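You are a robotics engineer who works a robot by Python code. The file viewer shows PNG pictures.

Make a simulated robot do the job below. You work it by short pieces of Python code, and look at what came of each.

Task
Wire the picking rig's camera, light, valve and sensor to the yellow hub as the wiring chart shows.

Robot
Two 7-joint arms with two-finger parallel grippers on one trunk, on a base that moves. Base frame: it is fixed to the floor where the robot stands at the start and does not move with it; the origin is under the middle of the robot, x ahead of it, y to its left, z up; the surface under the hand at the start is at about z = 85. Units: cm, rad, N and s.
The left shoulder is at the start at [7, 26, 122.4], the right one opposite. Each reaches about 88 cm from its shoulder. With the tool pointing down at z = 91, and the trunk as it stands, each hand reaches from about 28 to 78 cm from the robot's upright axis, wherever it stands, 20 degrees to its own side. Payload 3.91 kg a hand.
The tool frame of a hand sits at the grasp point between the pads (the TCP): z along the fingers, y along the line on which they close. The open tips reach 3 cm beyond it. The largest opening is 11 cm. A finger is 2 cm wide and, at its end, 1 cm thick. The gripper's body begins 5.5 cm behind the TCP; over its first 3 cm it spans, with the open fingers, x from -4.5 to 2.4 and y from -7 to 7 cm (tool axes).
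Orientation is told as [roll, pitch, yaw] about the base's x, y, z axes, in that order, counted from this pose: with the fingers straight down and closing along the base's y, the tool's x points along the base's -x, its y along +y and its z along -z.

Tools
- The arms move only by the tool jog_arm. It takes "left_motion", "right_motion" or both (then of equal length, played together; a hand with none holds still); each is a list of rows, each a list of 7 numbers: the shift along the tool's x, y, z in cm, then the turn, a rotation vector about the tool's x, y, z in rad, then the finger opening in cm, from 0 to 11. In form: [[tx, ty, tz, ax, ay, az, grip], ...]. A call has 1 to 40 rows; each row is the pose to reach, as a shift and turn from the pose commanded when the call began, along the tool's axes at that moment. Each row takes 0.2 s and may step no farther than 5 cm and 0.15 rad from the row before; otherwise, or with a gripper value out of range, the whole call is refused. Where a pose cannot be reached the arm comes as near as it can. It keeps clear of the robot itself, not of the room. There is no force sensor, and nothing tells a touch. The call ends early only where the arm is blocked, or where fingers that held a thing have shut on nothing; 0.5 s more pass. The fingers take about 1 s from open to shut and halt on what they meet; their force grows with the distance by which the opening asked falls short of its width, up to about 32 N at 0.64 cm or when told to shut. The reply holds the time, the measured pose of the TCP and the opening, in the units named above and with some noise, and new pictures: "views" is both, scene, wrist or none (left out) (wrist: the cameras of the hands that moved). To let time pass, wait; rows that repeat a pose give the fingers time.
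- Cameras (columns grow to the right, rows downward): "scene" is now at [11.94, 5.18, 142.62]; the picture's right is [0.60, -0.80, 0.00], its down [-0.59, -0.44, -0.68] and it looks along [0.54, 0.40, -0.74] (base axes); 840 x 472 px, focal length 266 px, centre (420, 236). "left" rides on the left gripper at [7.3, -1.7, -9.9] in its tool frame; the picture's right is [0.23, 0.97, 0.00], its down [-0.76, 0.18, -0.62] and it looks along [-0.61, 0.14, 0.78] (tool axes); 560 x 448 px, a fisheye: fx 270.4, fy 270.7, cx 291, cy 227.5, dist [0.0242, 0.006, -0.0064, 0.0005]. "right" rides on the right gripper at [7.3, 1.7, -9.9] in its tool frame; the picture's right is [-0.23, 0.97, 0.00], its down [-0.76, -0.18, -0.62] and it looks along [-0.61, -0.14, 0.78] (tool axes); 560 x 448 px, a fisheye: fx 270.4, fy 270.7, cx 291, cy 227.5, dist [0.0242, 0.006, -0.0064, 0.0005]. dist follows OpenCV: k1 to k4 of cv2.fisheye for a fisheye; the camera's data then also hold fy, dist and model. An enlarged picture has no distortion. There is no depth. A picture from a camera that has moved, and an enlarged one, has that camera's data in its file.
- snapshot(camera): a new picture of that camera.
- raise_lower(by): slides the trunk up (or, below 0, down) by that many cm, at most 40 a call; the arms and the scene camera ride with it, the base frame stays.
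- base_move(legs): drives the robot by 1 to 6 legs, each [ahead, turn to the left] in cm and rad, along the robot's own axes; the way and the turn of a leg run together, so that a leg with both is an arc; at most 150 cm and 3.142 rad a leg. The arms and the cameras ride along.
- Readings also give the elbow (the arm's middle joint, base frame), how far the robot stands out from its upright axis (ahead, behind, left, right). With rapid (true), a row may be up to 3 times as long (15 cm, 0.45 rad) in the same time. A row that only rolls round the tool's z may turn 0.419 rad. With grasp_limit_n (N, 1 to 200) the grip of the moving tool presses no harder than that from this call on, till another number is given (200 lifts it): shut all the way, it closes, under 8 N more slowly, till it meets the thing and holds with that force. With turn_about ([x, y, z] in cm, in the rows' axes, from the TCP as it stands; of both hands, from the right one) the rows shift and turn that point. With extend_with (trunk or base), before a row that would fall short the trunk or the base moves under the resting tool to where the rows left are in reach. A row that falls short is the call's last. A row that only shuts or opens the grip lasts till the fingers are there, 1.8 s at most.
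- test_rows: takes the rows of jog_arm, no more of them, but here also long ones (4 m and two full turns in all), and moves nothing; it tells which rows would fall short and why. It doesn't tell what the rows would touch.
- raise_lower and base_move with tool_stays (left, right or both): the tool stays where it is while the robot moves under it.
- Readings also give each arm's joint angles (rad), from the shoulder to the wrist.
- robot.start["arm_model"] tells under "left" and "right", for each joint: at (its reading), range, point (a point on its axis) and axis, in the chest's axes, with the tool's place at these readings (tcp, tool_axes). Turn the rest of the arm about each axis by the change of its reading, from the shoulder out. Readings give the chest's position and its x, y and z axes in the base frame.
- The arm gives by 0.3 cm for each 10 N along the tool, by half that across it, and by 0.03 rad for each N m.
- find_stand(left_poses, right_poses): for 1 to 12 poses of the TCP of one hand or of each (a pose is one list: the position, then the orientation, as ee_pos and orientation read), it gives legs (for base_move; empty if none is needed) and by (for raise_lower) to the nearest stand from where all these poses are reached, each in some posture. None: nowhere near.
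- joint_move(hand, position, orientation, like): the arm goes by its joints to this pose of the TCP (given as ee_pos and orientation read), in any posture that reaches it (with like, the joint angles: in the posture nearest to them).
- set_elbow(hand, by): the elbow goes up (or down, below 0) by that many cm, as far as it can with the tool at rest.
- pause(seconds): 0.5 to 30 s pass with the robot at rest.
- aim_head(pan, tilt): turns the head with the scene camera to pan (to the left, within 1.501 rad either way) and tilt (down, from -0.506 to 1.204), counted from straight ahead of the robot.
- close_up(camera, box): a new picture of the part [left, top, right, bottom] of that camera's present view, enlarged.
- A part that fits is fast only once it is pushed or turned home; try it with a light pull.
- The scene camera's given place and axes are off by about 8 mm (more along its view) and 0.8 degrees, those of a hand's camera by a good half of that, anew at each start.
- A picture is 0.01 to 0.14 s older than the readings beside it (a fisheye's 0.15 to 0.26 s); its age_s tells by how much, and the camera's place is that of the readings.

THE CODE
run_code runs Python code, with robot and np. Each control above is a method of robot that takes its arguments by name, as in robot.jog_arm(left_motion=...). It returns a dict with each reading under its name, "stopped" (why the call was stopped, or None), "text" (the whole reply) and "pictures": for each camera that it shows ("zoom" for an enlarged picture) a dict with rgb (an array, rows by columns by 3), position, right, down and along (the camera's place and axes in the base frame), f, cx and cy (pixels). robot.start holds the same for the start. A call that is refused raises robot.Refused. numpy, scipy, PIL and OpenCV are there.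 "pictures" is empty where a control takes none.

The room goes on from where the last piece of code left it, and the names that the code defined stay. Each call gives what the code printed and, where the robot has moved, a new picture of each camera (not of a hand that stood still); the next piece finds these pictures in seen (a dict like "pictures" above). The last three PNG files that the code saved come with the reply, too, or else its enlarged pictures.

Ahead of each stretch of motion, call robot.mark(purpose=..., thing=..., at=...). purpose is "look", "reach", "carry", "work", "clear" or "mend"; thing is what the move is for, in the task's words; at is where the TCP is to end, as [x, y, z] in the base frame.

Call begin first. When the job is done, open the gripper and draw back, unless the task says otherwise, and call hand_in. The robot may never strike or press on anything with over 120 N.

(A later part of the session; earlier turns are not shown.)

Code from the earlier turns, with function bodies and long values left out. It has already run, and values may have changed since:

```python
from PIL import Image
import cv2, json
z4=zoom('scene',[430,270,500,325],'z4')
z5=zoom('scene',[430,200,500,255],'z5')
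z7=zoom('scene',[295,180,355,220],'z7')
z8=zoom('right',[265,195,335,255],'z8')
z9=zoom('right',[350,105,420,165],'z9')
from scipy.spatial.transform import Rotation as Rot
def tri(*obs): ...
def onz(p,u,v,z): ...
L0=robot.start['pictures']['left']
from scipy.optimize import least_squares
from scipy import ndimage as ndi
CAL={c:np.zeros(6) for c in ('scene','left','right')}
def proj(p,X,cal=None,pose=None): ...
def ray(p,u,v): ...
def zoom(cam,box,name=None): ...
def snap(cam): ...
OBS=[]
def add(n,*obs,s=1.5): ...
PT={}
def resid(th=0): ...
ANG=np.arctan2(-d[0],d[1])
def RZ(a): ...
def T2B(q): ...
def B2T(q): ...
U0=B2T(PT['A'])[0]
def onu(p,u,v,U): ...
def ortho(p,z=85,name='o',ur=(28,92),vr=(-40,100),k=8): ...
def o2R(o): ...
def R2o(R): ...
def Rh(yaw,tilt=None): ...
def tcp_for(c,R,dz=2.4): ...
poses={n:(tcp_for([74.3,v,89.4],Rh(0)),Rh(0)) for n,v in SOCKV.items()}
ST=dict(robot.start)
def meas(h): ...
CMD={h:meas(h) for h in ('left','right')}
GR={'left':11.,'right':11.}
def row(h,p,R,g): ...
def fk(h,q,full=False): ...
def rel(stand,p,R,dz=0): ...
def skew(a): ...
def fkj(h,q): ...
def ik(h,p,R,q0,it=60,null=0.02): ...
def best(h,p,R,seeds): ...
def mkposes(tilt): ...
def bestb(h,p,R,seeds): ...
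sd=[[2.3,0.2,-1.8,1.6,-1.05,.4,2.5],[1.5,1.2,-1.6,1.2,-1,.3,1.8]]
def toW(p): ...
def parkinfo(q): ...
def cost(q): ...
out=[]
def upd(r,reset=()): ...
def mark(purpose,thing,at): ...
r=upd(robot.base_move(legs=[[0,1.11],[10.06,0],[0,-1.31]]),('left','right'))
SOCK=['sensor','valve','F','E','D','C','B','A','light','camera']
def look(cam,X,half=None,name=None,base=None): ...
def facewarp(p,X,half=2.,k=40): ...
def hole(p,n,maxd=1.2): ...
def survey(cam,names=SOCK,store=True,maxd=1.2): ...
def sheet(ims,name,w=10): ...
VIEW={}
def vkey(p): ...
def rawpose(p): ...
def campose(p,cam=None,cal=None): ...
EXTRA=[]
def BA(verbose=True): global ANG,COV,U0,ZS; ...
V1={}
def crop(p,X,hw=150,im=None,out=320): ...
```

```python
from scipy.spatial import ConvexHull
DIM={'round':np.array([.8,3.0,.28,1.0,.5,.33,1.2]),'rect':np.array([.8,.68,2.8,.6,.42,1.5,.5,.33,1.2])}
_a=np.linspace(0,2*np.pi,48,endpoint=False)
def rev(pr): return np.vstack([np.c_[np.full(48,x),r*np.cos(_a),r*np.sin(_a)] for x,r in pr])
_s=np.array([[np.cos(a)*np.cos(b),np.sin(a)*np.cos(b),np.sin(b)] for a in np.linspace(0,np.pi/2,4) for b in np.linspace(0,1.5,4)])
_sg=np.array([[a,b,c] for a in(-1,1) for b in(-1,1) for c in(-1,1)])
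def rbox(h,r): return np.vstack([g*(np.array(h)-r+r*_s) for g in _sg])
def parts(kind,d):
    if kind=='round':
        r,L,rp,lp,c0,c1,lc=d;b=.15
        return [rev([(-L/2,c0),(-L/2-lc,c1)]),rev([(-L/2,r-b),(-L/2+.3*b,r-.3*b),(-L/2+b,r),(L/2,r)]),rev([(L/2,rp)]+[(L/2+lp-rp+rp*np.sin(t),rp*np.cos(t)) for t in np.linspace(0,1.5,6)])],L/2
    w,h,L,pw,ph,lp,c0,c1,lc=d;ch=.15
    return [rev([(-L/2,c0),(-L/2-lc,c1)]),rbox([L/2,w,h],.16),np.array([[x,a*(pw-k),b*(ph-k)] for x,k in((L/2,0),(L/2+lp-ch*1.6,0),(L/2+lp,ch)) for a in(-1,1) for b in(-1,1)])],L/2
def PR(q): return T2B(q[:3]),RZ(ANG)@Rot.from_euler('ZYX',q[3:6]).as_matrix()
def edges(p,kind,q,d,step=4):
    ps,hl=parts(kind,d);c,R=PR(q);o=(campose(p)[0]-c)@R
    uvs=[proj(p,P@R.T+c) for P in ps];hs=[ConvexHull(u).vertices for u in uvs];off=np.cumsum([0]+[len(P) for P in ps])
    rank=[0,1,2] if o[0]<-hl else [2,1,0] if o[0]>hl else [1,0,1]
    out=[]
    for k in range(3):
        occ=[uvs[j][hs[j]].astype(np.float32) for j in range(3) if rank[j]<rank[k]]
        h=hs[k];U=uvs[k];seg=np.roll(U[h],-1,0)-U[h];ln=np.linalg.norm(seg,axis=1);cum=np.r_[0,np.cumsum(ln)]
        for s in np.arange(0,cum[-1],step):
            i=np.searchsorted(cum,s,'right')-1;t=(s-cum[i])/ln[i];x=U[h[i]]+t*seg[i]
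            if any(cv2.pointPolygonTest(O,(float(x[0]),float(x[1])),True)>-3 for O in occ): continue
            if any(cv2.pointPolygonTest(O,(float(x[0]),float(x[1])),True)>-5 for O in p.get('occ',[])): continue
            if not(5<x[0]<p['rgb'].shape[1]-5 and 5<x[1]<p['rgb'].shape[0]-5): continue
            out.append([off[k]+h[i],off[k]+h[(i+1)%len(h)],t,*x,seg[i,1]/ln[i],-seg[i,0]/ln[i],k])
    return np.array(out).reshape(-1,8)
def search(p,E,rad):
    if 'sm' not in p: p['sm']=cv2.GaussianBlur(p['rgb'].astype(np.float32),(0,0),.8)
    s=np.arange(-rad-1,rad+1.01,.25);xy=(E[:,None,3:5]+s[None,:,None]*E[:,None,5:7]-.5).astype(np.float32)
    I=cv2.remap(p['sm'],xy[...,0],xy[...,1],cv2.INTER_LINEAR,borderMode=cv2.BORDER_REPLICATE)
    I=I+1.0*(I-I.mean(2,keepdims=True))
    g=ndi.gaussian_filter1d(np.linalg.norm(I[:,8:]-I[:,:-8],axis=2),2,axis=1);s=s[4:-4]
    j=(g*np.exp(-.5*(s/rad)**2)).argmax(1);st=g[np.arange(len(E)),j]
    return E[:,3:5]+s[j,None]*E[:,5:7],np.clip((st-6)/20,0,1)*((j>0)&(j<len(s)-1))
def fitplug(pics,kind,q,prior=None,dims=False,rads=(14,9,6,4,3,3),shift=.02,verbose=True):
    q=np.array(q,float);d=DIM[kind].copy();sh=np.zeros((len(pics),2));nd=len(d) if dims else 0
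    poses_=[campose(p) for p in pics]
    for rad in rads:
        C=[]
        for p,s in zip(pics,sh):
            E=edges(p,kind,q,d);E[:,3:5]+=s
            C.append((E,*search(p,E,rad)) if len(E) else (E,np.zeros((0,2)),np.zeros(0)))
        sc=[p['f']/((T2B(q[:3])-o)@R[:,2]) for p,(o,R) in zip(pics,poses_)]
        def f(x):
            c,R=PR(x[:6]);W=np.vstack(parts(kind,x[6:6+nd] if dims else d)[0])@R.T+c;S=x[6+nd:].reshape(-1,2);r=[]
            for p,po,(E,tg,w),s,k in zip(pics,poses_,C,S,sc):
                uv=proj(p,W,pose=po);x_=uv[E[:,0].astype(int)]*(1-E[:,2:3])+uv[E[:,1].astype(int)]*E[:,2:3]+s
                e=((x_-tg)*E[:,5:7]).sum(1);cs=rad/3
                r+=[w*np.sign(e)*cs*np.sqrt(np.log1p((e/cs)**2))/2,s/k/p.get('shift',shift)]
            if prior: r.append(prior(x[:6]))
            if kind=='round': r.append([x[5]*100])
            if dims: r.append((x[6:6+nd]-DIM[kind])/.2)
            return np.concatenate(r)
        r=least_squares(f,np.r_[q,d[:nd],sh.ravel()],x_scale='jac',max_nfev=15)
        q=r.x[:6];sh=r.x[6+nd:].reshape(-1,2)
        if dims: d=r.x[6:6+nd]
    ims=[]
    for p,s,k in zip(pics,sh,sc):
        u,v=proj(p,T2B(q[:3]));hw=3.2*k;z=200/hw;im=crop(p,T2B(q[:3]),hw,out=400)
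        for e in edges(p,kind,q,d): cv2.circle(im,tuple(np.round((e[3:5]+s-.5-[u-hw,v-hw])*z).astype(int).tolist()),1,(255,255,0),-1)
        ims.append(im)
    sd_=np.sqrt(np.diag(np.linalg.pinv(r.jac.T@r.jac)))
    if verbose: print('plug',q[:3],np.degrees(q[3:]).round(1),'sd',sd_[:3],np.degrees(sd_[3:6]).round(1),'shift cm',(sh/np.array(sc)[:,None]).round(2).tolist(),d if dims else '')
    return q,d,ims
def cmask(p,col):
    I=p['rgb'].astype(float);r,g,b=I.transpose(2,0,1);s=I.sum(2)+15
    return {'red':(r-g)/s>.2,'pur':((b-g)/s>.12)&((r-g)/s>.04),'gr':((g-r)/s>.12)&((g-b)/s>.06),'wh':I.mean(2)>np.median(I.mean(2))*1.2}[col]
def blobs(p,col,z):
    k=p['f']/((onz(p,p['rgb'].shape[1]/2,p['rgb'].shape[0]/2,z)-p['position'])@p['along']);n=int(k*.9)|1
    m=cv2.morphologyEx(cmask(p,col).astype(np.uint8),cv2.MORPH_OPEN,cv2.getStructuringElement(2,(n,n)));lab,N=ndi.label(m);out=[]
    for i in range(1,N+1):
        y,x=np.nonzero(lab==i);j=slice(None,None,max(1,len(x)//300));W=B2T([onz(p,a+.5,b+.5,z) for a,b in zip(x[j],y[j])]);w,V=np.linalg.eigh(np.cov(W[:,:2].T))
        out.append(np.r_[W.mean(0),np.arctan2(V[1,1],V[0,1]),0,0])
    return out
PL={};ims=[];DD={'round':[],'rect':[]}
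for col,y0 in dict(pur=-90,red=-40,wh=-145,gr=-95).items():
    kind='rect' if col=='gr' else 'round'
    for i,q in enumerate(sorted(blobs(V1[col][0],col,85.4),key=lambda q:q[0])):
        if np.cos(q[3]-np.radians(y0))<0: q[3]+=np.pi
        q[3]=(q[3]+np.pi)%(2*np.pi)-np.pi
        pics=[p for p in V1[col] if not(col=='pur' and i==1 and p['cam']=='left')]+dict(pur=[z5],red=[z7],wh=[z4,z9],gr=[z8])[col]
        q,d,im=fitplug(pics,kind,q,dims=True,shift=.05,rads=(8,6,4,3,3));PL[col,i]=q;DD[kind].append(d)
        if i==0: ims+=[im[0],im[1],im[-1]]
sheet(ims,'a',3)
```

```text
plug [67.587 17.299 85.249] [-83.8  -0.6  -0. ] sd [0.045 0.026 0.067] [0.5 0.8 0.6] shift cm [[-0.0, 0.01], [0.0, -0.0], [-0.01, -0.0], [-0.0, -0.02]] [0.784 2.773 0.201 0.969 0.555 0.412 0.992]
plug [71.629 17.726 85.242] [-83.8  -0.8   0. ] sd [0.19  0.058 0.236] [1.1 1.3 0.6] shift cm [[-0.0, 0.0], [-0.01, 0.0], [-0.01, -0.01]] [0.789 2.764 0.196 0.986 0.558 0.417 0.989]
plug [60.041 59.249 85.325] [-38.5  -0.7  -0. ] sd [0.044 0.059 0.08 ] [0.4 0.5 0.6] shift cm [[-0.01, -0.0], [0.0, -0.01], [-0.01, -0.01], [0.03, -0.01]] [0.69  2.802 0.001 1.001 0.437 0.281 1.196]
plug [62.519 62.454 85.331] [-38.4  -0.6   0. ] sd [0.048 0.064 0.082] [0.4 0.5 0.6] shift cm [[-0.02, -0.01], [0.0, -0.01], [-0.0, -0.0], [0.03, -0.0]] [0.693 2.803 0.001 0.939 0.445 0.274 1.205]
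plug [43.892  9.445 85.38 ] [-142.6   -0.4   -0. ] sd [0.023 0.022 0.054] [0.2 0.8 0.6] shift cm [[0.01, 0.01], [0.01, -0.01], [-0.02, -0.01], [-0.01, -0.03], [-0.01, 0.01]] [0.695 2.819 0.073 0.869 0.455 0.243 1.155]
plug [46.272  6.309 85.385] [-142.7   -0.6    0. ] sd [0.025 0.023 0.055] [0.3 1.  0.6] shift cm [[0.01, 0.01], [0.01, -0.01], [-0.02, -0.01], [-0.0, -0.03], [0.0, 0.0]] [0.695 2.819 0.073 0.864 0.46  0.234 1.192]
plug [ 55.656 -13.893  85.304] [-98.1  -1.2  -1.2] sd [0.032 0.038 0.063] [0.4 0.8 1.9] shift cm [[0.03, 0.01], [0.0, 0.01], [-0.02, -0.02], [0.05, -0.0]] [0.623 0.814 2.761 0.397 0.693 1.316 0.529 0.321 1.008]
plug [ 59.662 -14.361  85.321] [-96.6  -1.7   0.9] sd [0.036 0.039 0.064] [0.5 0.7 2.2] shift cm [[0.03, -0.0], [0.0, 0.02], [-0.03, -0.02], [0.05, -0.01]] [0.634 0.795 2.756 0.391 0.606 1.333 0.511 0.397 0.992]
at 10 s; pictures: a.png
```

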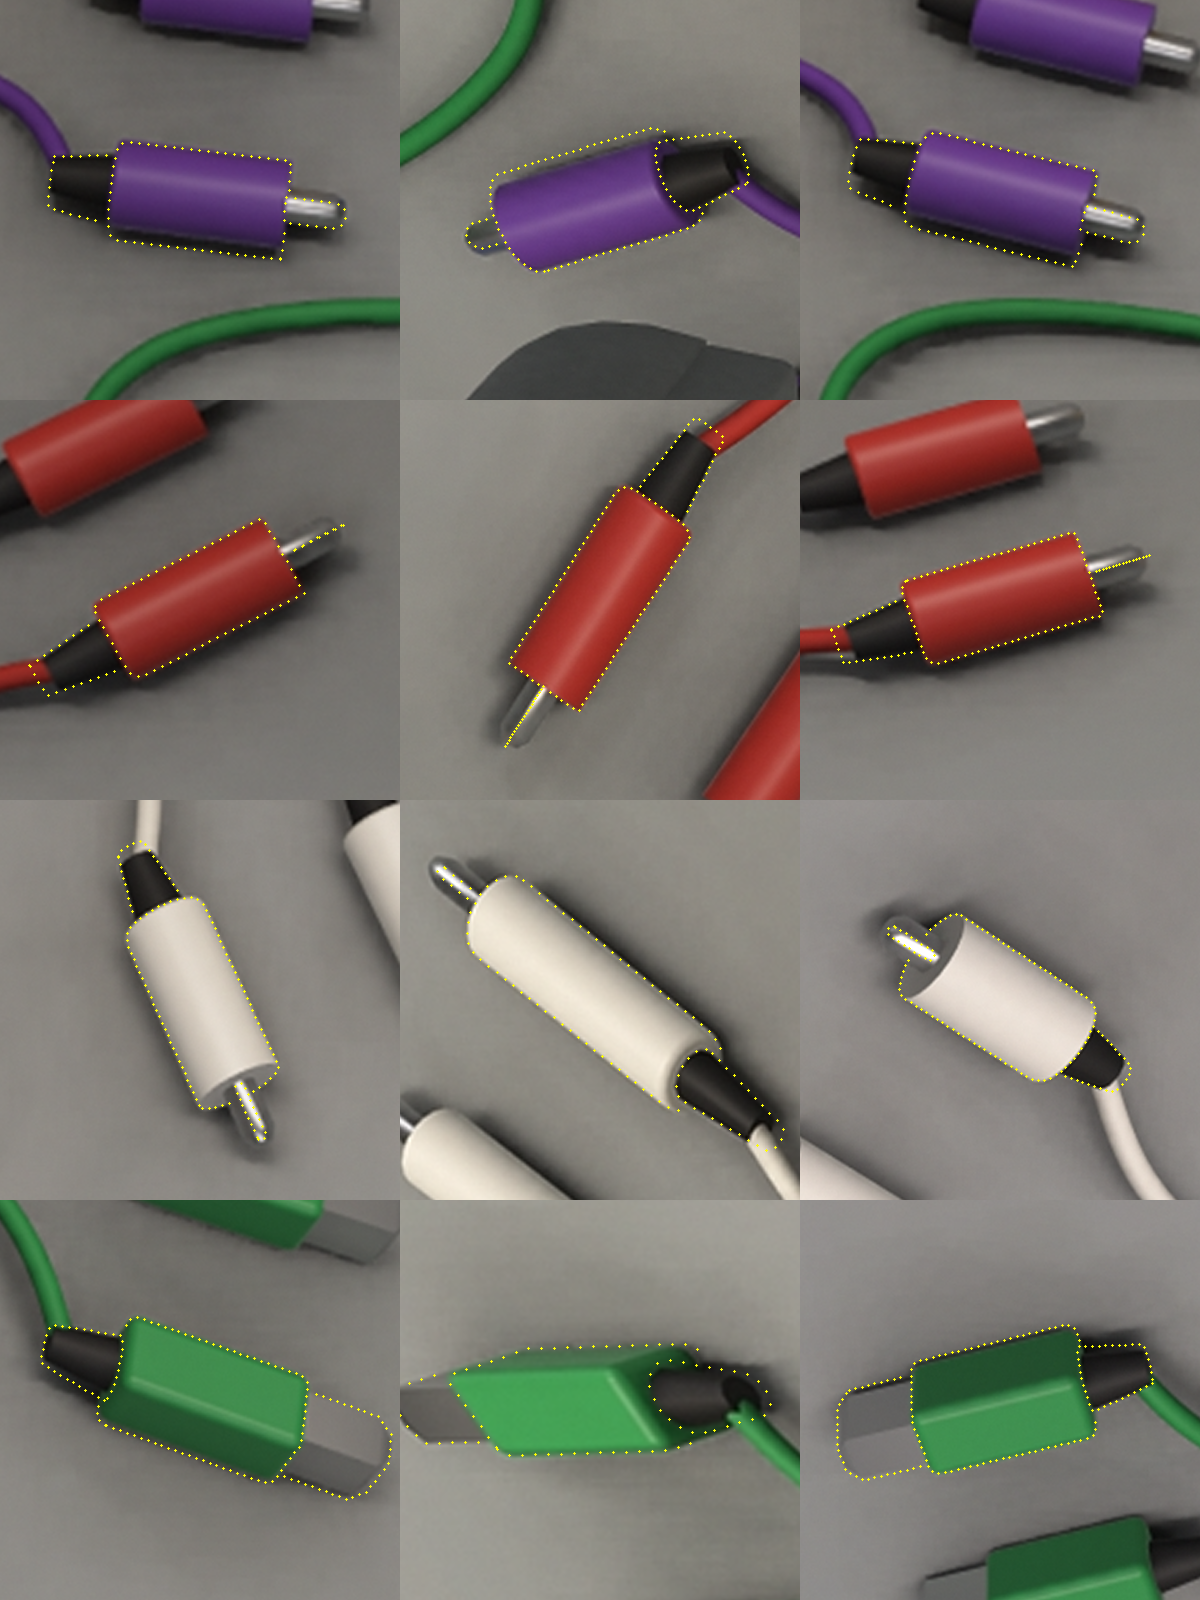

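```python
DIM['round']=np.array([.7,2.8,.275,.95,.45,.28,1.0]);DIM['rect']=np.array([.8,.6,2.8,.585,.4,1.4,.45,.3,1.0])
TILT=np.radians(15)
stand=(4.58,9.0,-.199);ZC=137.0
def jpath(h,q1):
    q0=np.array(ST[h+'_joint angles'])
    for t in np.linspace(0,1,7):
        p,R,J,PP=fkj(h,q0+t*(q1-q0));print(round(t,2),B2T(toW(p)).round(1),B2T(RZ(stand[2])@R[:,2]).round(2),'elbow',B2T(toW(PP[3])).round(0))
qpark=out[0][1];jpath('right',qpark)
Rg=Rh(PL['pur',0][3]);pg=T2B([66,20.5,99])
ql,m=bestb('left',*rel(stand,pg,Rg,ZC),sd);print(ql,m);jpath('left',ql)
```

```text
0.0 [ 36.4  -1.5 134.8] [-0.  0. -1.] elbow [ 27. -25. 166.]
0.17 [ 41.6  -3.6 134.3] [-0.09  0.18 -0.98] elbow [ 29. -30. 162.]
0.33 [ 46.8  -7.6 132.1] [-0.14  0.35 -0.93] elbow [ 31. -34. 157.]
0.5 [ 51.  -13.3 127.7] [-0.16  0.49 -0.86] elbow [ 32. -38. 151.]
0.67 [ 53.3 -20.3 121.3] [-0.14  0.59 -0.79] elbow [ 32. -42. 145.]
0.83 [ 52.9 -28.  113.3] [-0.1   0.66 -0.75] elbow [ 30. -45. 140.]
1.0 [ 49.4 -35.9 104.6] [-0.06  0.68 -0.73] elbow [ 28. -47. 134.]
[ 1.437  0.96  -1.828  1.773 -0.972 -0.073  1.271] 0.49402689866630534
0.0 [ 58.3  43.9 130.6] [-0.  0. -1.] elbow [ 36.  54. 162.]
0.17 [ 58.3  48.3 124.1] [ 0.05 -0.17 -0.98] elbow [ 34.  61. 155.]
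0.33 [ 58.8  47.7 115.7] [ 0.06 -0.31 -0.95] elbow [ 35.  64. 146.]
0.5 [ 60.   42.5 107.9] [ 0.03 -0.4  -0.91] elbow [ 39.  64. 138.]
0.67 [ 61.5  34.6 102.3] [-0.02 -0.43 -0.9 ] elbow [ 44.  60. 133.]
0.83 [63.3 26.6 99.4] [-0.04 -0.38 -0.92] elbow [ 50.  54. 131.]
1.0 [66.  20.5 99. ] [ 0.03 -0.26 -0.97] elbow [ 56.  47. 133.]
at 10 s; pictures: none, as the robot has not moved
```

```python
fl=lambda a:[float(x) for x in a]
pp,Rp,*_=parkinfo(qpark)
mark('clear','right hand, out of the way of the wiring',pp)
r=upd(robot.joint_move(hand='right',position=fl(pp),orientation=fl(R2o(Rp)),like=fl(qpark)));CMD['right']=(pp,Rp)
print(B2T(meas('right')[0]),ST['right_joint angles'])
if not r['stopped']:
    ims=survey('right')+survey('scene')
    mark('reach','purple lead, first plug',pg)
    r=upd(robot.joint_move(hand='left',position=fl(pg),orientation=fl(R2o(Rg)),like=fl(ql)));CMD['left']=(pg,Rg)
    print(r['text'],pg,R2o(Rg))
    sheet(ims+survey('left'),'a',8)
```

```text
[ 49.491 -35.879 104.56 ] [1.52, 0.524, -1.958, 1.045, -1.108, 0.918, -0.878]
scene sensor [-0.024  0.03 ] 0.31
scene valve [-0.035  0.024] 0.29
scene F [-0.044  0.011] 0.32
scene E [-0.046  0.009] 0.32
scene D [-0.048  0.018] 0.32
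scene C [-0.052  0.011] 0.32
scene B [-0.052  0.006] 1.16
scene A [-0.057  0.013] 0.31
scene light [-0.064  0.007] 0.25
scene camera [-0.075  0.004] 1.18
time_s: 15.6
left_ee_pos: [60.87, 32.89, 98.98]
left_orientation: [0.005, -0.258, -1.27]
left_gripper_width: 11.03
left_joint angles: [1.445, 0.956, -1.841, 1.773, -0.965, -0.073, 1.274]
left_elbow: [45.84, 57.17, 133.34]
right_ee_pos: [55.41, -25.67, 104.52]
right_orientation: [-0.669, -0.382, 2.996]
right_gripper_width: 11.0
right_joint angles: [1.52, 0.524, -1.957, 1.047, -1.108, 0.915, -0.88]
right_elbow: [36.48, -40.73, 134.0]
trunk travel left (down, up): [-88.0, 6.0]
robot x, y, heading: [4.58, 9.21, -0.203]
stands out: [69.5, 28.4, 62.9, 50.3]
chest position: [4.54, 9.1, 137.01]
chest axes: [[0.9804, -0.1969, -0.0002], [0.1969, 0.9804, -0.0001], [0.0002, 0.0001, 1.0]]
head pan, tilt: [0.639, 0.829] [60.784 32.888 99.   ] [ 0.    -0.262 -1.268]
left valve [-1.082 -0.261] 0.32
left F [-0.762 -0.197] 0.35
left E [-0.679 -0.169] 0.33
left D [-0.604 -0.122] 0.33
left C [-0.539 -0.097] 0.34
at 16 s; pictures: scene, right, left, a.png
```

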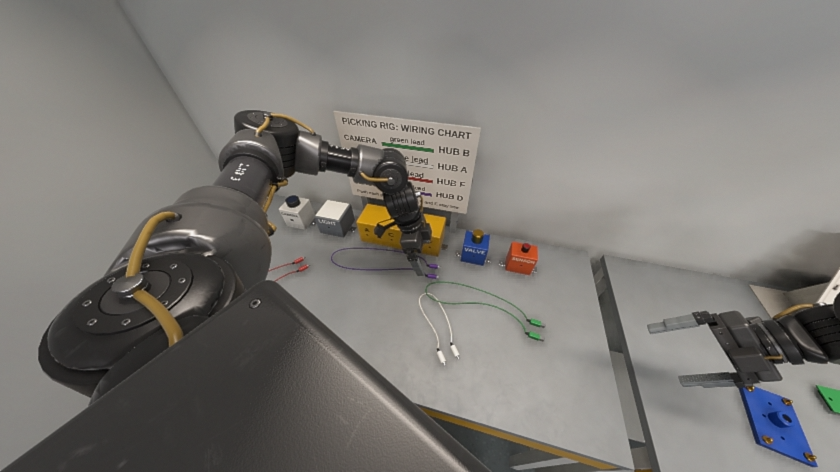

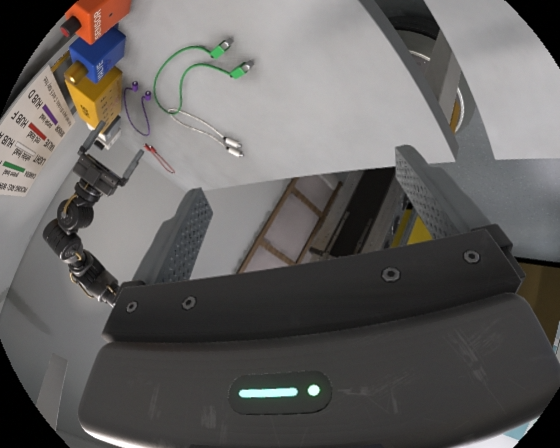

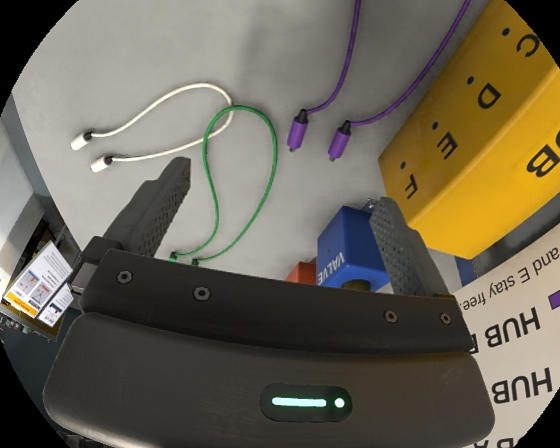

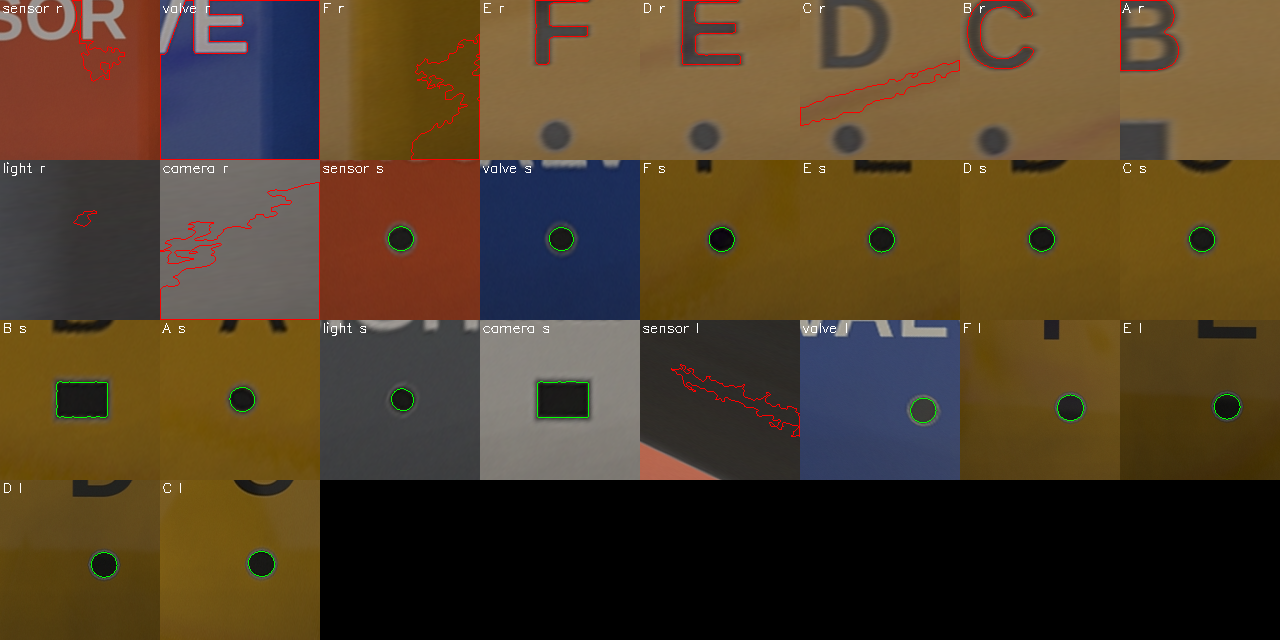

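```python
BA()
b=snap('right');pr=look('right',PT['D'],base=b,half=30,name='b')
print(proj(pr,np.array([PT[n] for n in 'FEDCBA'])))
sheet(survey('right',store=False,maxd=1.4),'a')
```

```text
rms 0.34 max 1.7 ang 11.11 U0 75.792 ZS 89.441 [-9.402  5.568 20.296 24.79  29.283 33.779 38.276 42.769 57.505 72.502]
scene [-0.474 -0.4   -0.314] [ 2.992 -7.695 -5.763] +- [0.214 0.323 0.209]
left [ 0.063 -0.296 -0.616] [-5.578  5.165  3.524] +- [0.119 0.228 0.233]
right [-0.284  0.172  0.181] [-3.84  -3.205 -0.735] +- [0.142 0.219 0.235]
   right [ 0.004 -0.038 -0.014] [ 0.797  0.329 -0.904]
   scene [-0.008  0.001  0.008] [-0.077 -0.092 -0.048]
   left [-0.085  0.01   0.021] [-0.252 -2.083  0.532]
   right [-0.014  0.045  0.017] [-1.052 -0.513  0.853]
   scene [ 0.001  0.002 -0.012] [-0.057 -0.009  0.155]
   left [ 0.019 -0.006 -0.027] [-0.259  0.639 -0.4  ]
[[294.926 225.924]
 [309.012 272.853]
 [321.136 313.505]
 [331.766 349.242]
 [341.228 380.862]
 [349.705 408.881]]
right sensor [ 0.1   -0.294] 0.33
right valve [ 0.132 -0.326] 0.3
right F [ 0.117 -0.373] 0.33
right E [ 0.097 -0.378] 0.33
right D [ 0.149 -0.405] 0.33
right C [ 0.137 -0.417] 0.32
right B [ 0.113 -0.428] 1.17
right A [ 0.063 -0.425] 0.3
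right light [ 0.194 -0.494] 0.23
right camera [ 0.063 -0.52 ] 1.15
at 16 s; pictures: b.png, a.png
```

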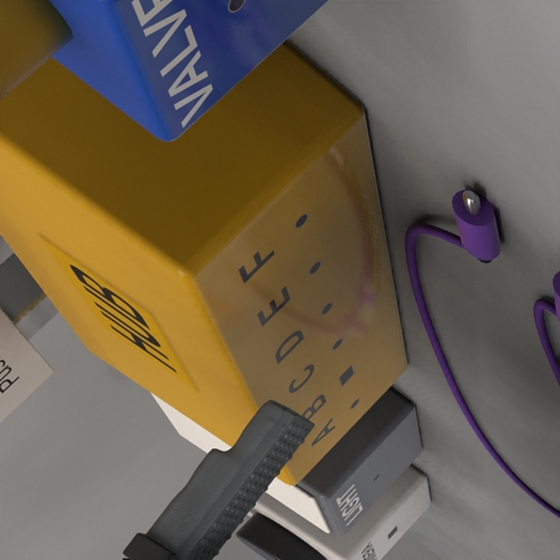

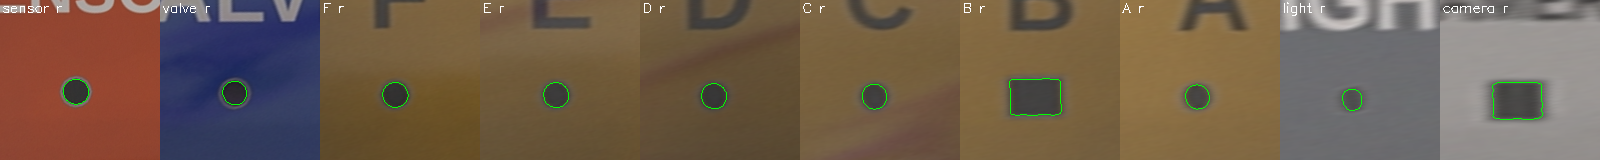

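```python
survey('right');BA()
fa=zoom('left',[140,140,210,210]);fb=zoom('left',[350,180,420,250]);fc=zoom('left',[275,95,360,180])
sheet([fa['rgb'],fb['rgb'],fc['rgb']],'a')
ML=np.array([[0.2275,0.9738,0],[-0.7610,0.1778,-0.6240],[-0.6076,0.1420,0.7814]]).T
print(o2R(robot.start['left_orientation']).T@rawpose(L0)[1], meas('left')[1].T@rawpose(fa)[1],meas('left')[1].T@(fa['position']-meas('left')[0]))
p_,R_=meas('left')
fd=look('scene',p_+R_@[0,0,1],half=50,name='b');fe=look('right',p_+R_@[0,0,1],half=40,name='c')
```

```text
right sensor [ 0.1   -0.294] 0.33
right valve [ 0.132 -0.326] 0.3
right F [ 0.117 -0.373] 0.33
right E [ 0.097 -0.379] 0.33
right D [ 0.149 -0.406] 0.33
right C [ 0.137 -0.417] 0.32
right B [ 0.113 -0.426] 1.17
right A [ 0.065 -0.425] 0.31
right light [ 0.189 -0.492] 0.22
right camera [ 0.064 -0.516] 1.14
rms 0.36 max 1.8 ang 11.1 U0 75.782 ZS 89.417 [-9.421  5.563 20.297 24.793 29.288 33.785 38.284 42.778 57.512 72.511]
scene [-0.509 -0.446 -0.346] [ 2.234 -7.28  -5.729] +- [0.168 0.307 0.187]
left [ 0.071 -0.319 -0.611] [-5.689  4.85   3.402] +- [0.107 0.167 0.144]
right [-0.248  0.232  0.074] [-4.2   -4.572 -2.411] +- [0.102 0.172 0.161]
   scene [-0.01   0.001  0.009] [-0.066 -0.081  0.036]
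   left [-0.071  0.009  0.02 ] [-0.236 -2.139  0.627]
   right [-0.005  0.027  0.042] [-0.179 -0.506  2.095]
   scene [-0.     0.002 -0.01 ] [-0.046  0.003  0.239]
   left [ 0.008 -0.003 -0.029] [-0.348  0.563 -0.444]
   right [-0.009  0.025 -0.026] [-1.05   0.021 -1.154]
[[ 0.227 -0.761 -0.607]
 [ 0.974  0.179  0.141]
 [ 0.002 -0.623  0.782]] [[ 0.229 -0.759 -0.609]
 [ 0.973  0.181  0.141]
 [ 0.003 -0.625  0.78 ]] [ 7.407 -1.748 -9.824]
at 16 s; pictures: a.png, b.png, c.png
```

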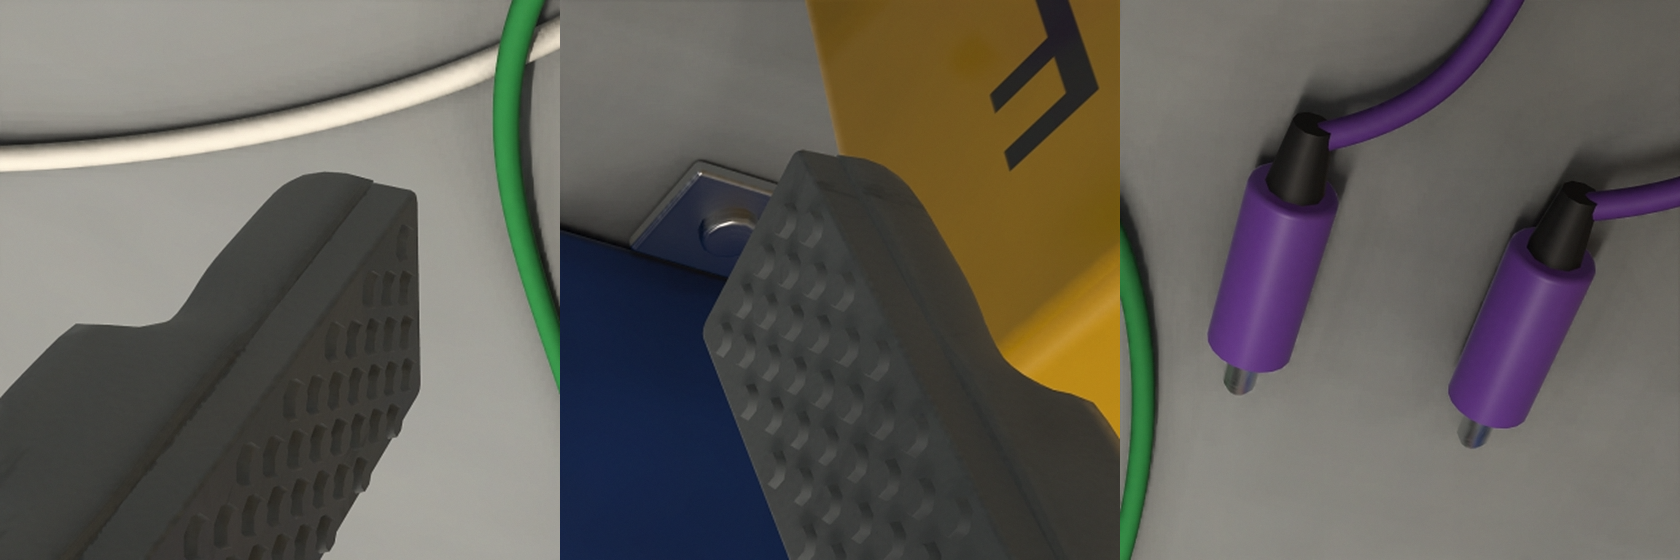

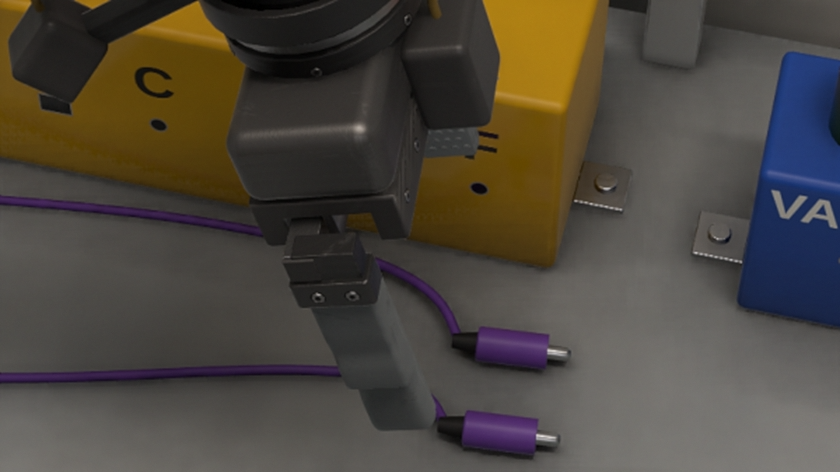

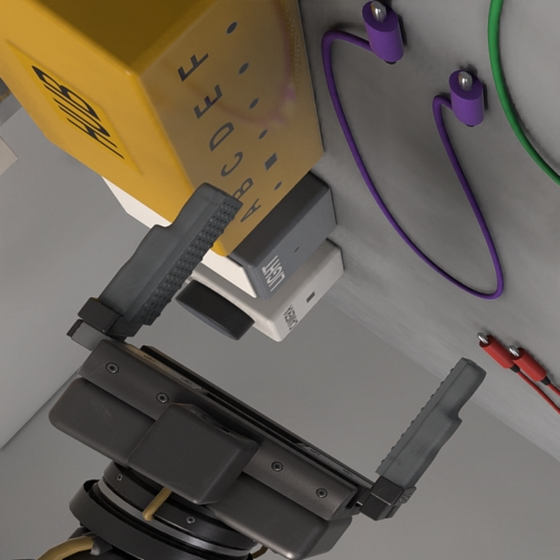

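```python
U_,_,V_=np.linalg.svd(np.array([[0.2275,-0.7608,-0.6078],[0.9738,0.1790,0.1408],[0.0015,-0.6238,0.7815]]));ML=U_@V_;MT=np.array([7.33,-1.7,-9.88])
def toolpose(p):
    o,R=rawpose(p);c=VIEW.get(vkey(p),np.zeros(6));o=o+R@c[:3];R=R@cv2.Rodrigues(c[3:])[0]
    Rt=R@ML.T;return o-Rt@MT,Rt
def toolray(p,u,v):
    o,d=ray(p,u,v);t,R=toolpose(p);return R.T@(o-t),R.T@d
for a,b in [((417,192),(235,153)),((420,388),(143,335)),((372,181),(277,157))]:
    (o1,d1),(o2,d2)=toolray(fa,*a),toolray(fb,*b);m=np.array([1,-1,1])
    A=np.c_[d1*m,-d2];t=np.linalg.lstsq(A,o2-o1*m,rcond=None)[0]
    print(o1+d1*(-5.55-o1[1])/d1[1],o2+d2*(5.55-o2[1])/d2[1],'sym',o1+t[0]*d1,o2+t[1]*d2)
t,R=toolpose(fa)
for uv in [(243,203),(207,183),(463,358),(488,372),(103,338),(370,478),(48,412),(345,555)]:
    o,d=ray(fe,*uv);o=R.T@(o-t);d=R.T@d;x=-1 if uv[1]<380 and uv[0]>200 else -2;print(uv,o+d*(x-o[0])/d[0])
def search(p,E,rad):
    if 'sm' not in p: p['sm']=cv2.GaussianBlur(p['rgb'].astype(np.float32),(0,0),.8)
    s=np.arange(-rad-1,rad+1.01,.25);xy=(E[:,None,3:5]+s[None,:,None]*E[:,None,5:7]-.5).astype(np.float32)
    I=cv2.remap(p['sm'],xy[...,0],xy[...,1],cv2.INTER_LINEAR,borderMode=cv2.BORDER_REPLICATE)
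    r,g,b=I.transpose(2,0,1);L=I.mean(2);nm=200/(L+100)
    C={'red':(r-g)*nm,'pur':(b-g)*nm,'gr':(g-r)*nm,'wh':np.maximum(L,np.median(p['rgb']))}[COL]
    G=C[:,:-8]-C[:,8:]
    if COL=='wh': G=np.where((E[:,7]==0)[:,None],(L[:,8:]-L[:,:-8])*.3,G)
    else: G=np.where((E[:,7]==0)[:,None],-G,G)
    G[E[:,7]==2]=0
    g=ndi.gaussian_filter1d(G,2,axis=1);s=s[4:-4]
    j=(g*np.exp(-.5*(s/rad)**2)).argmax(1);st=g[np.arange(len(E)),j]
    return E[:,3:5]+s[j,None]*E[:,5:7],np.clip((st-6)/15,0,1)*((j>0)&(j<len(s)-1))
COL='pur';ims=[]
for i in (0,1):
    q=PL['pur',i].copy();q[:3]+=[-.45,0,.3]
    pics=[look(c,T2B(q[:3])) for c in('left','right','scene')]
    PL['pur',i],d,im=fitplug(pics,'round',q,dims=True,shift=.04);ims+=im
sheet(ims,'a',3)
```

```text
[ 1.387 -5.55   2.468] [0.96 5.55 3.29] sym [ 0.439 -6.095  4.29 ] [0.439 6.095 4.291]
[-0.439 -5.55   2.477] [-0.965  5.55   3.219] sym [-1.548 -6.048  4.145] [-1.572  6.048  4.129]
[ 1.949 -5.55   1.414] [1.331 5.55  2.656] sym [ 0.46  -6.485  4.279] [0.485 6.485 4.292]
(243, 203) [-1.    4.77  3.22]
(207, 183) [-1.     6.214  3.041]
(463, 358) [-1.    -5.762  3.045]
(488, 372) [-1.    -6.987  3.177]
(103, 338) [-2.     5.446 -5.431]
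(370, 478) [-2.    -5.86  -4.523]
(48, 412) [-2.     5.402 -9.625]
(345, 555) [-2.    -6.973 -8.52 ]
plug [67.212 17.357 85.595] [-84.    0.7  -0. ] sd [0.025 0.032 0.038] [0.2 0.7 0.6] shift cm [[0.0, -0.01], [0.01, 0.0], [0.02, -0.01]] [0.689 2.839 0.275 0.95  0.447 0.274 0.837]
plug [71.262 17.771 85.604] [-83.6   0.9   0. ] sd [0.027 0.031 0.039] [0.3 0.8 0.6] shift cm [[0.01, -0.01], [-0.0, 0.0], [0.01, 0.01]] [0.691 2.848 0.275 0.95  0.441 0.265 0.847]
at 16 s; pictures: a.png
```

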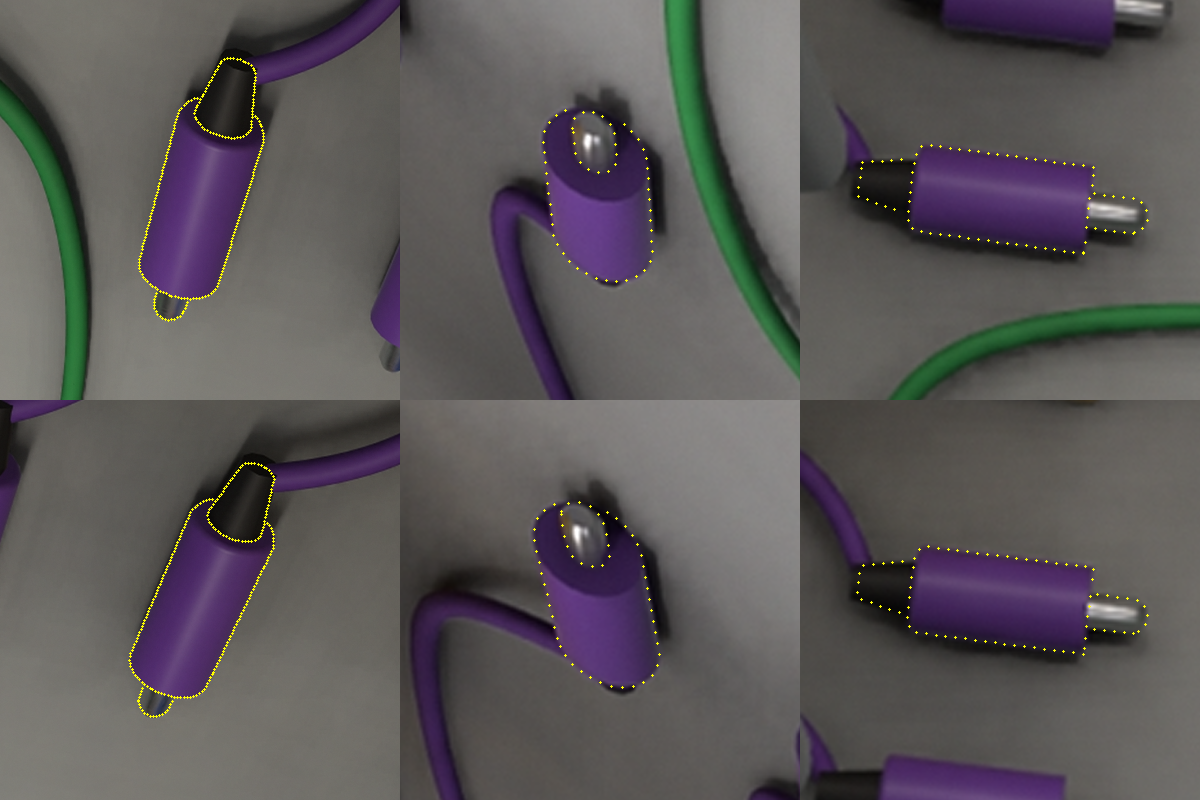

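```python
FO=[(fa,417,192,[.96,-5.55,3]),(fa,420,388,[-.96,-5.55,3]),(fb,235,153,[.96,5.55,3]),(fb,143,335,[-.96,5.55,3])]
def fingerres(cal):
    c=cal[1];o=MT+ML@c[:3];R=ML@cv2.Rodrigues(c[3:])[0];r=[]
    for p,u,v,X in FO:
        Y=(X-o)@R;r+=list((Y[:2]/Y[2]-[(u-p['cx'])/p['f'],(v-p['cy'])/p['f']])*Y[2]/.05)
    return np.array(r)
EXTRA[:]=[fingerres];BA();print(fingerres([0,CAL['left']]))
DIM['round']=np.array([.695,2.82,.275,.95,.447,.26,1.0])
for i in (0,1):
    q=PL['pur',i];pics=[look(c,T2B(q[:3])) for c in('left','right','scene')]
    PL['pur',i],d,im=fitplug(pics,'round',q,shift=.04)
from scipy.interpolate import PchipInterpolator
def path(h,way,v=22.,w=.7,acc=.45,blend=.35):
    """way: (p,R,grip[,speed]); corners are rounded; returns absolute poses, one per row"""
    p0,Rs=CMD[h];N=[np.r_[p0,R2o(Rs),GR[h]]];T=[0]
    for W in way:
        o=R2o(W[1]);o=N[-1][3:6]+(o-N[-1][3:6]+np.pi)%(2*np.pi)-np.pi;n=np.r_[W[0],o,W[2]];d=n-N[-1]
        T.append(T[-1]+max(np.linalg.norm(d[:3])/(W[3] if len(W)>3 else v),np.linalg.norm(d[3:6])/w,abs(d[6])/12,.05));N.append(n)
    N=np.array(N);tt=np.arange(-acc,T[-1]+acc,.005);X=np.array([np.interp(tt,T,N[:,k]) for k in range(7)]).T
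    X=ndi.uniform_filter1d(X,int(acc/.005)|1,axis=0,mode='nearest');n=int(np.ceil((T[-1]+acc)/.2))
    ts=np.linspace(-acc/2,T[-1]+acc/2,n+1)[1:];Y=np.array([np.interp(ts,tt,X[:,k]) for k in range(7)]).T;Y[-1]=N[-1]
    return [(y[:3],o2R(y[3:6]),float(np.clip(round(y[6],4),0,11))) for y in Y]
def test(way,h='left',**k):
    P=path(h,way,**k);s=int(np.ceil(len(P)/39));P=P[::-1][::s][::-1]
    return robot.test_rows(**{h+'_motion':[row(h,*x) for x in P]})['text']
def go(way,h='left',opt={},check=True,**k):
    P=path(h,way,**k);rows=[row(h,*x) for x in P];assert len(rows)<=40,len(rows)
    if check:
        t=robot.test_rows(**{h+'_motion':rows})['text']
        assert 'would fall short' not in t,t
    r=upd(robot.jog_arm(**{h+'_motion':rows},**opt));CMD[h]=P[-1][:2];GR[h]=P[-1][2]
    p,R=meas(h)
    print('t',r['time_s'],'rows',len(rows),'at',B2T(p).round(2),'err',B2T(p-CMD[h][0]).round(2),(B2T(Rot.from_matrix(R@CMD[h][1].T).as_rotvec())*1e3).round(0),'grip',r[h+'_gripper_width'],'q',r[h+'_joint angles'])
    if r['stopped']: print(r['text']);CMD[h]=meas(h);raise RuntimeError(r['stopped'])
    return r
HOLD=np.array([-.05,0,2.6])   # plug centre in the tool frame
def at(c,yaw,tilt=None,hold=None):
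    R=Rh(yaw,tilt);return T2B(c)-R@(HOLD if hold is None else hold),R
q=PL['pur',0]
for s in('D','sensor'):
    S=B2T(PT[s])
    print(s,test([(*at(q[:3],q[3]),3),(*at(q[:3]+[0,0,5],q[3]),3),(*at(S+[-5,0,0],0),3),(*at(S+[-1,0,0],0),3),(*at(S+[-4,0,7],0),3)]))
```

```text
rms 0.39 max 2.0 ang 10.97 U0 75.875 ZS 89.433 [-9.371  5.638 20.392 24.893 29.394 33.895 38.398 42.895 57.636 72.631]
scene [-0.631 -0.544 -0.39 ] [ 2.237 -4.622 -4.133] +- [0.155 0.295 0.11 ]
left [ 0.208 -0.18  -0.526] [-5.965  2.669  4.768] +- [0.038 0.036 0.062]
right [-0.185  0.314 -0.025] [-3.965 -6.785 -0.782] +- [0.091 0.117 0.103]
   scene [-0.011 -0.001  0.009] [-0.009 -0.064  0.068]
   left [-0.121  0.019  0.012] [-0.338 -2.351  0.873]
   right [0.005 0.029 0.05 ] [-0.406 -0.593  2.217]
   scene [-0.002  0.    -0.011] [0.011 0.02  0.272]
   left [ 0.005 -0.052 -0.072] [ 0.06   0.639 -0.64 ]
   right [-0.015  0.026 -0.04 ] [-0.778  0.157 -1.136]
[ 0.481  0.372  0.525  0.673  0.151 -0.099 -0.377 -0.405]
plug [67.294 17.441 85.602] [-84.1  -0.   -0. ] sd [0.025 0.03  0.036] [0.1 0.3 0.6] shift cm [[0.01, -0.0], [0.01, 0.02], [0.01, -0.01]] 
plug [71.336 17.866 85.61 ] [-83.8   0.1   0. ] sd [0.027 0.03  0.037] [0.2 0.4 0.6] shift cm [[0.01, -0.0], [-0.0, 0.01], [0.01, 0.0]] 
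D every row is in reach
sensor every row is in reach
at 16 s; pictures: scene, 192_zoom.png, 194_zoom.png, 196_zoom.png
```

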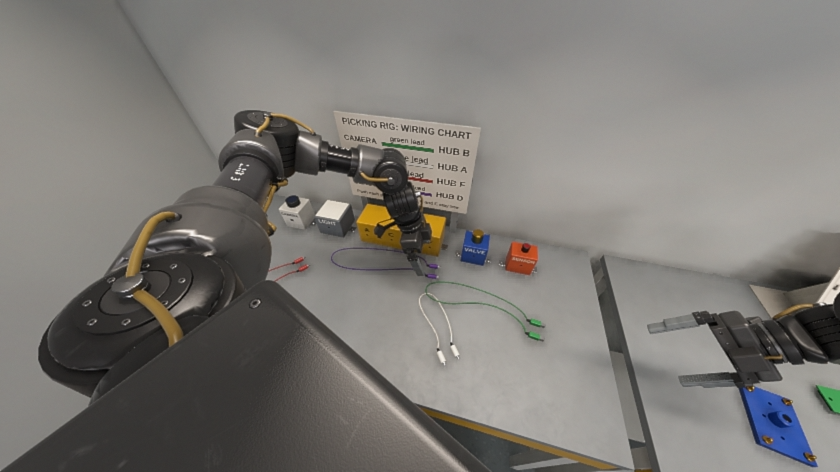

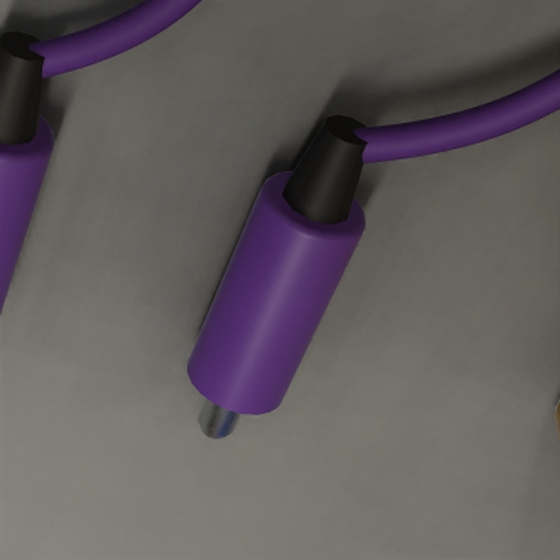

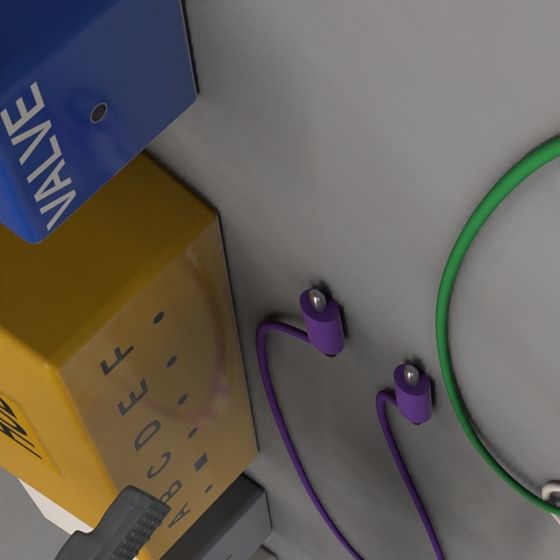

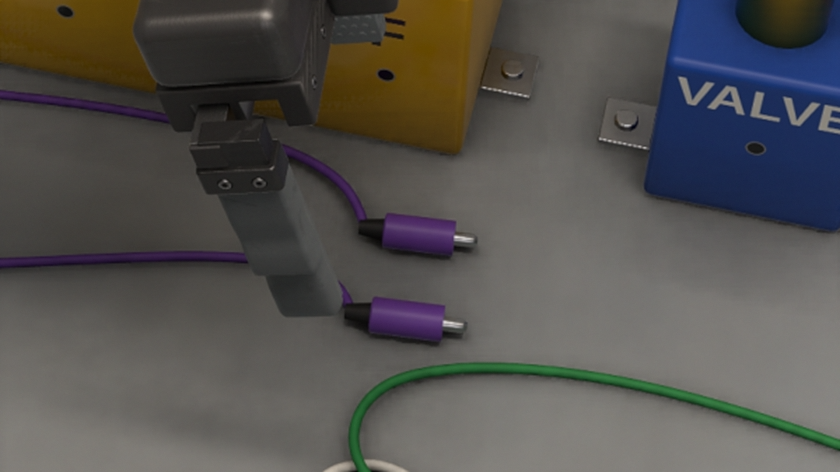

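```python
HOLD=np.array([-.15,0,2.66]);ZT=84.91
q=PL['pur',0];c=np.r_[q[:2],85.605]
mark('reach','purple lead, first plug',at(c,q[3])[0])
go([(*at(c+[0,0,3],q[3]),2.6),(*at(c,q[3]),2.6,7)])
def fingocc(p,g=None,tp=None):
    t,R=tp if tp is not None else toolpose(snap('left'));g=ST['left_gripper_width'] if g is None else g;out=[]
    oy=(R.T@(campose(p)[0]-t))[1]
    for s in(-1,1):
        if s*oy>g/2:
            X=np.array([[x,s*y,z] for x in(-1.02,1.02) for y in(g/2,g/2+1.1) for z in(-3,3.02)])@R.T+t
            uv=proj(p,X);out.append(uv[ConvexHull(uv).vertices].astype(np.float32))
    p['occ']=out
def inhand(q,kind='round',cams=('left','right','scene'),held=True,name='a',**k):
    bl=snap('left');t,R=toolpose(bl);pics=[]
    for cam in cams:
        p=look(cam,T2B(q[:3]),half=62 if cam=='left' else None,base=bl if cam=='left' else None);fingocc(p,tp=(t,R));p['shift']=.003 if cam=='left' else .1;pics.append(p)
    def prior(x):
        c,Rp=PR(x);c=R.T@(c-t);Rp=R.T@Rp
        return np.array([c[1]/.05,Rp[1,0]/.01,Rp[1,2]/.01*(kind=='rect')])
    q,d,ims=fitplug(pics,kind,q,prior=prior if held else None,**k);sheet(ims,name)
    c,Rp=PR(q);ct=R.T@(c-t);a=R.T@Rp[:,0]
    print('in tool',ct,'tilt',np.degrees(np.arctan2(a[2],-a[0])).round(2),'yaw',np.degrees(a[1]).round(2),'tool by cam - cmd',B2T(t-CMD['left'][0]),(B2T(Rot.from_matrix(R@CMD['left'][1].T).as_rotvec())*1e3).round(1))
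    return q,ct,a,pics
q_,ct,a,pics=inhand(q,held=False)
```

```text
t 17.6 rows 8 at [67.22 18.4  88.07] err [ 0.01  0.14 -0.07] [4. 1. 4.] grip 2.61 q [1.243, 0.791, -1.885, 1.478, -0.766, -0.072, 1.138]
plug [67.312 17.336 85.493] [-84.1  -0.1   0.1] sd [0.009 0.036 0.032] [0.2 0.3 0.6] shift cm [[-0.0, -0.0], [-0.02, 0.06], [-0.07, -0.07]] 
in tool [-0.239 -0.046  2.723] tilt 14.61 yaw -0.1 tool by cam - cmd [ 0.058 -0.01  -0.069] [4.5 2.1 0.8]
at 18 s; pictures: scene, left, a.png
```

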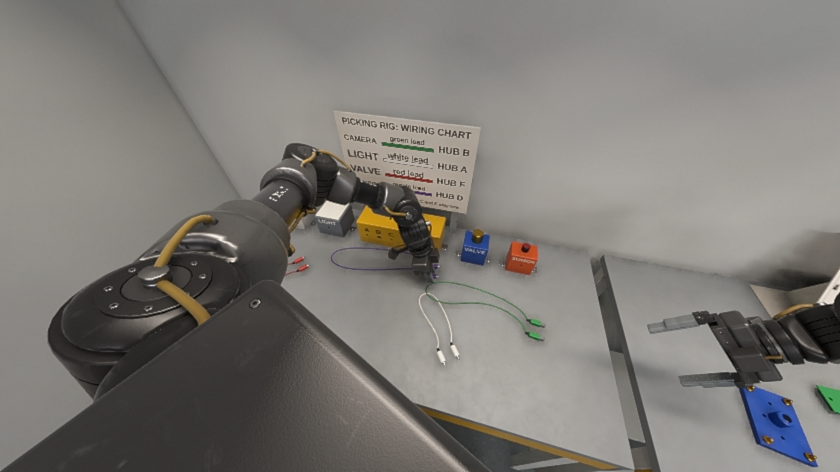

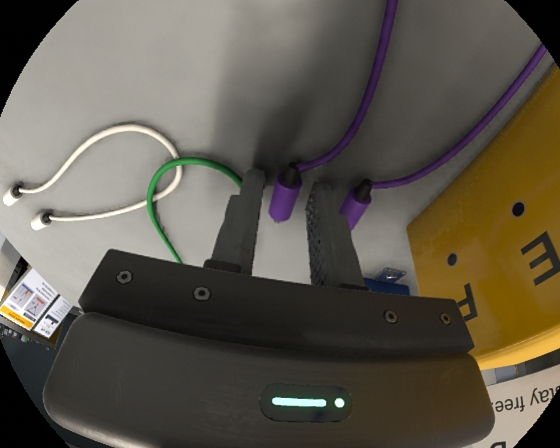

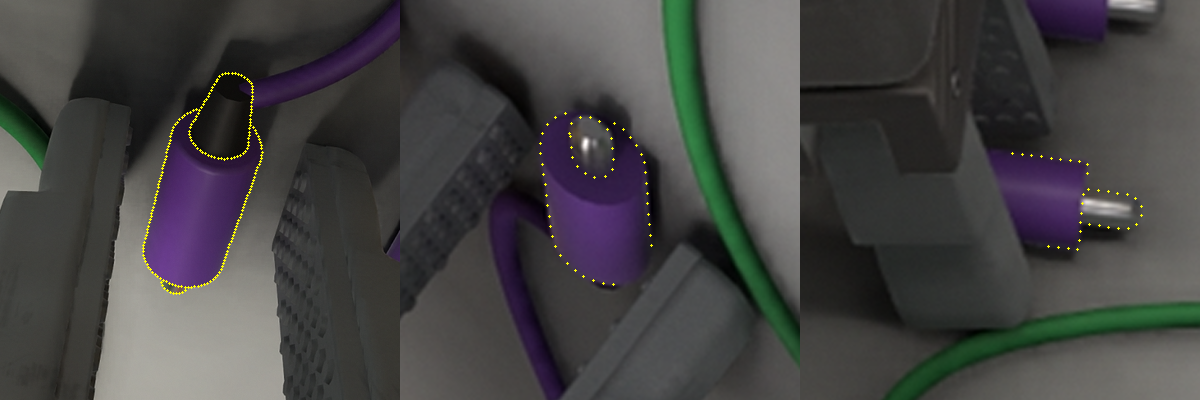

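```python
survey('left',['F','E','D'])
def grip(g,h='left',**k):
    r=upd(robot.jog_arm(**{h+'_motion':[[0,0,0,0,0,0,g]]},**k));GR[h]=g;print('t',r['time_s'],'grip',r[h+'_gripper_width'],B2T(meas(h)[0]-CMD[h][0]));return r
grip(0)
q_,ct,a,pics=inhand(q_,held=False)
```

```text
left F [-0.108 -0.137] 0.34
left E [-0.12  -0.149] 0.34
t 18.1 grip 1.26 [ 0.052  0.127 -0.066]
plug [67.375 17.366 85.578] [-83.9  -0.4   0. ] sd [0.015 0.049 0.044] [0.2 0.4 0.6] shift cm [[-0.0, 0.0], [0.05, -0.04], [-0.06, -0.01]] 
in tool [-0.23  -0.021  2.635] tilt 14.38 yaw 0.11 tool by cam - cmd [ 0.096 -0.014 -0.068] [4.6 1.3 1.1]
at 18 s; pictures: scene, left, a.png
```

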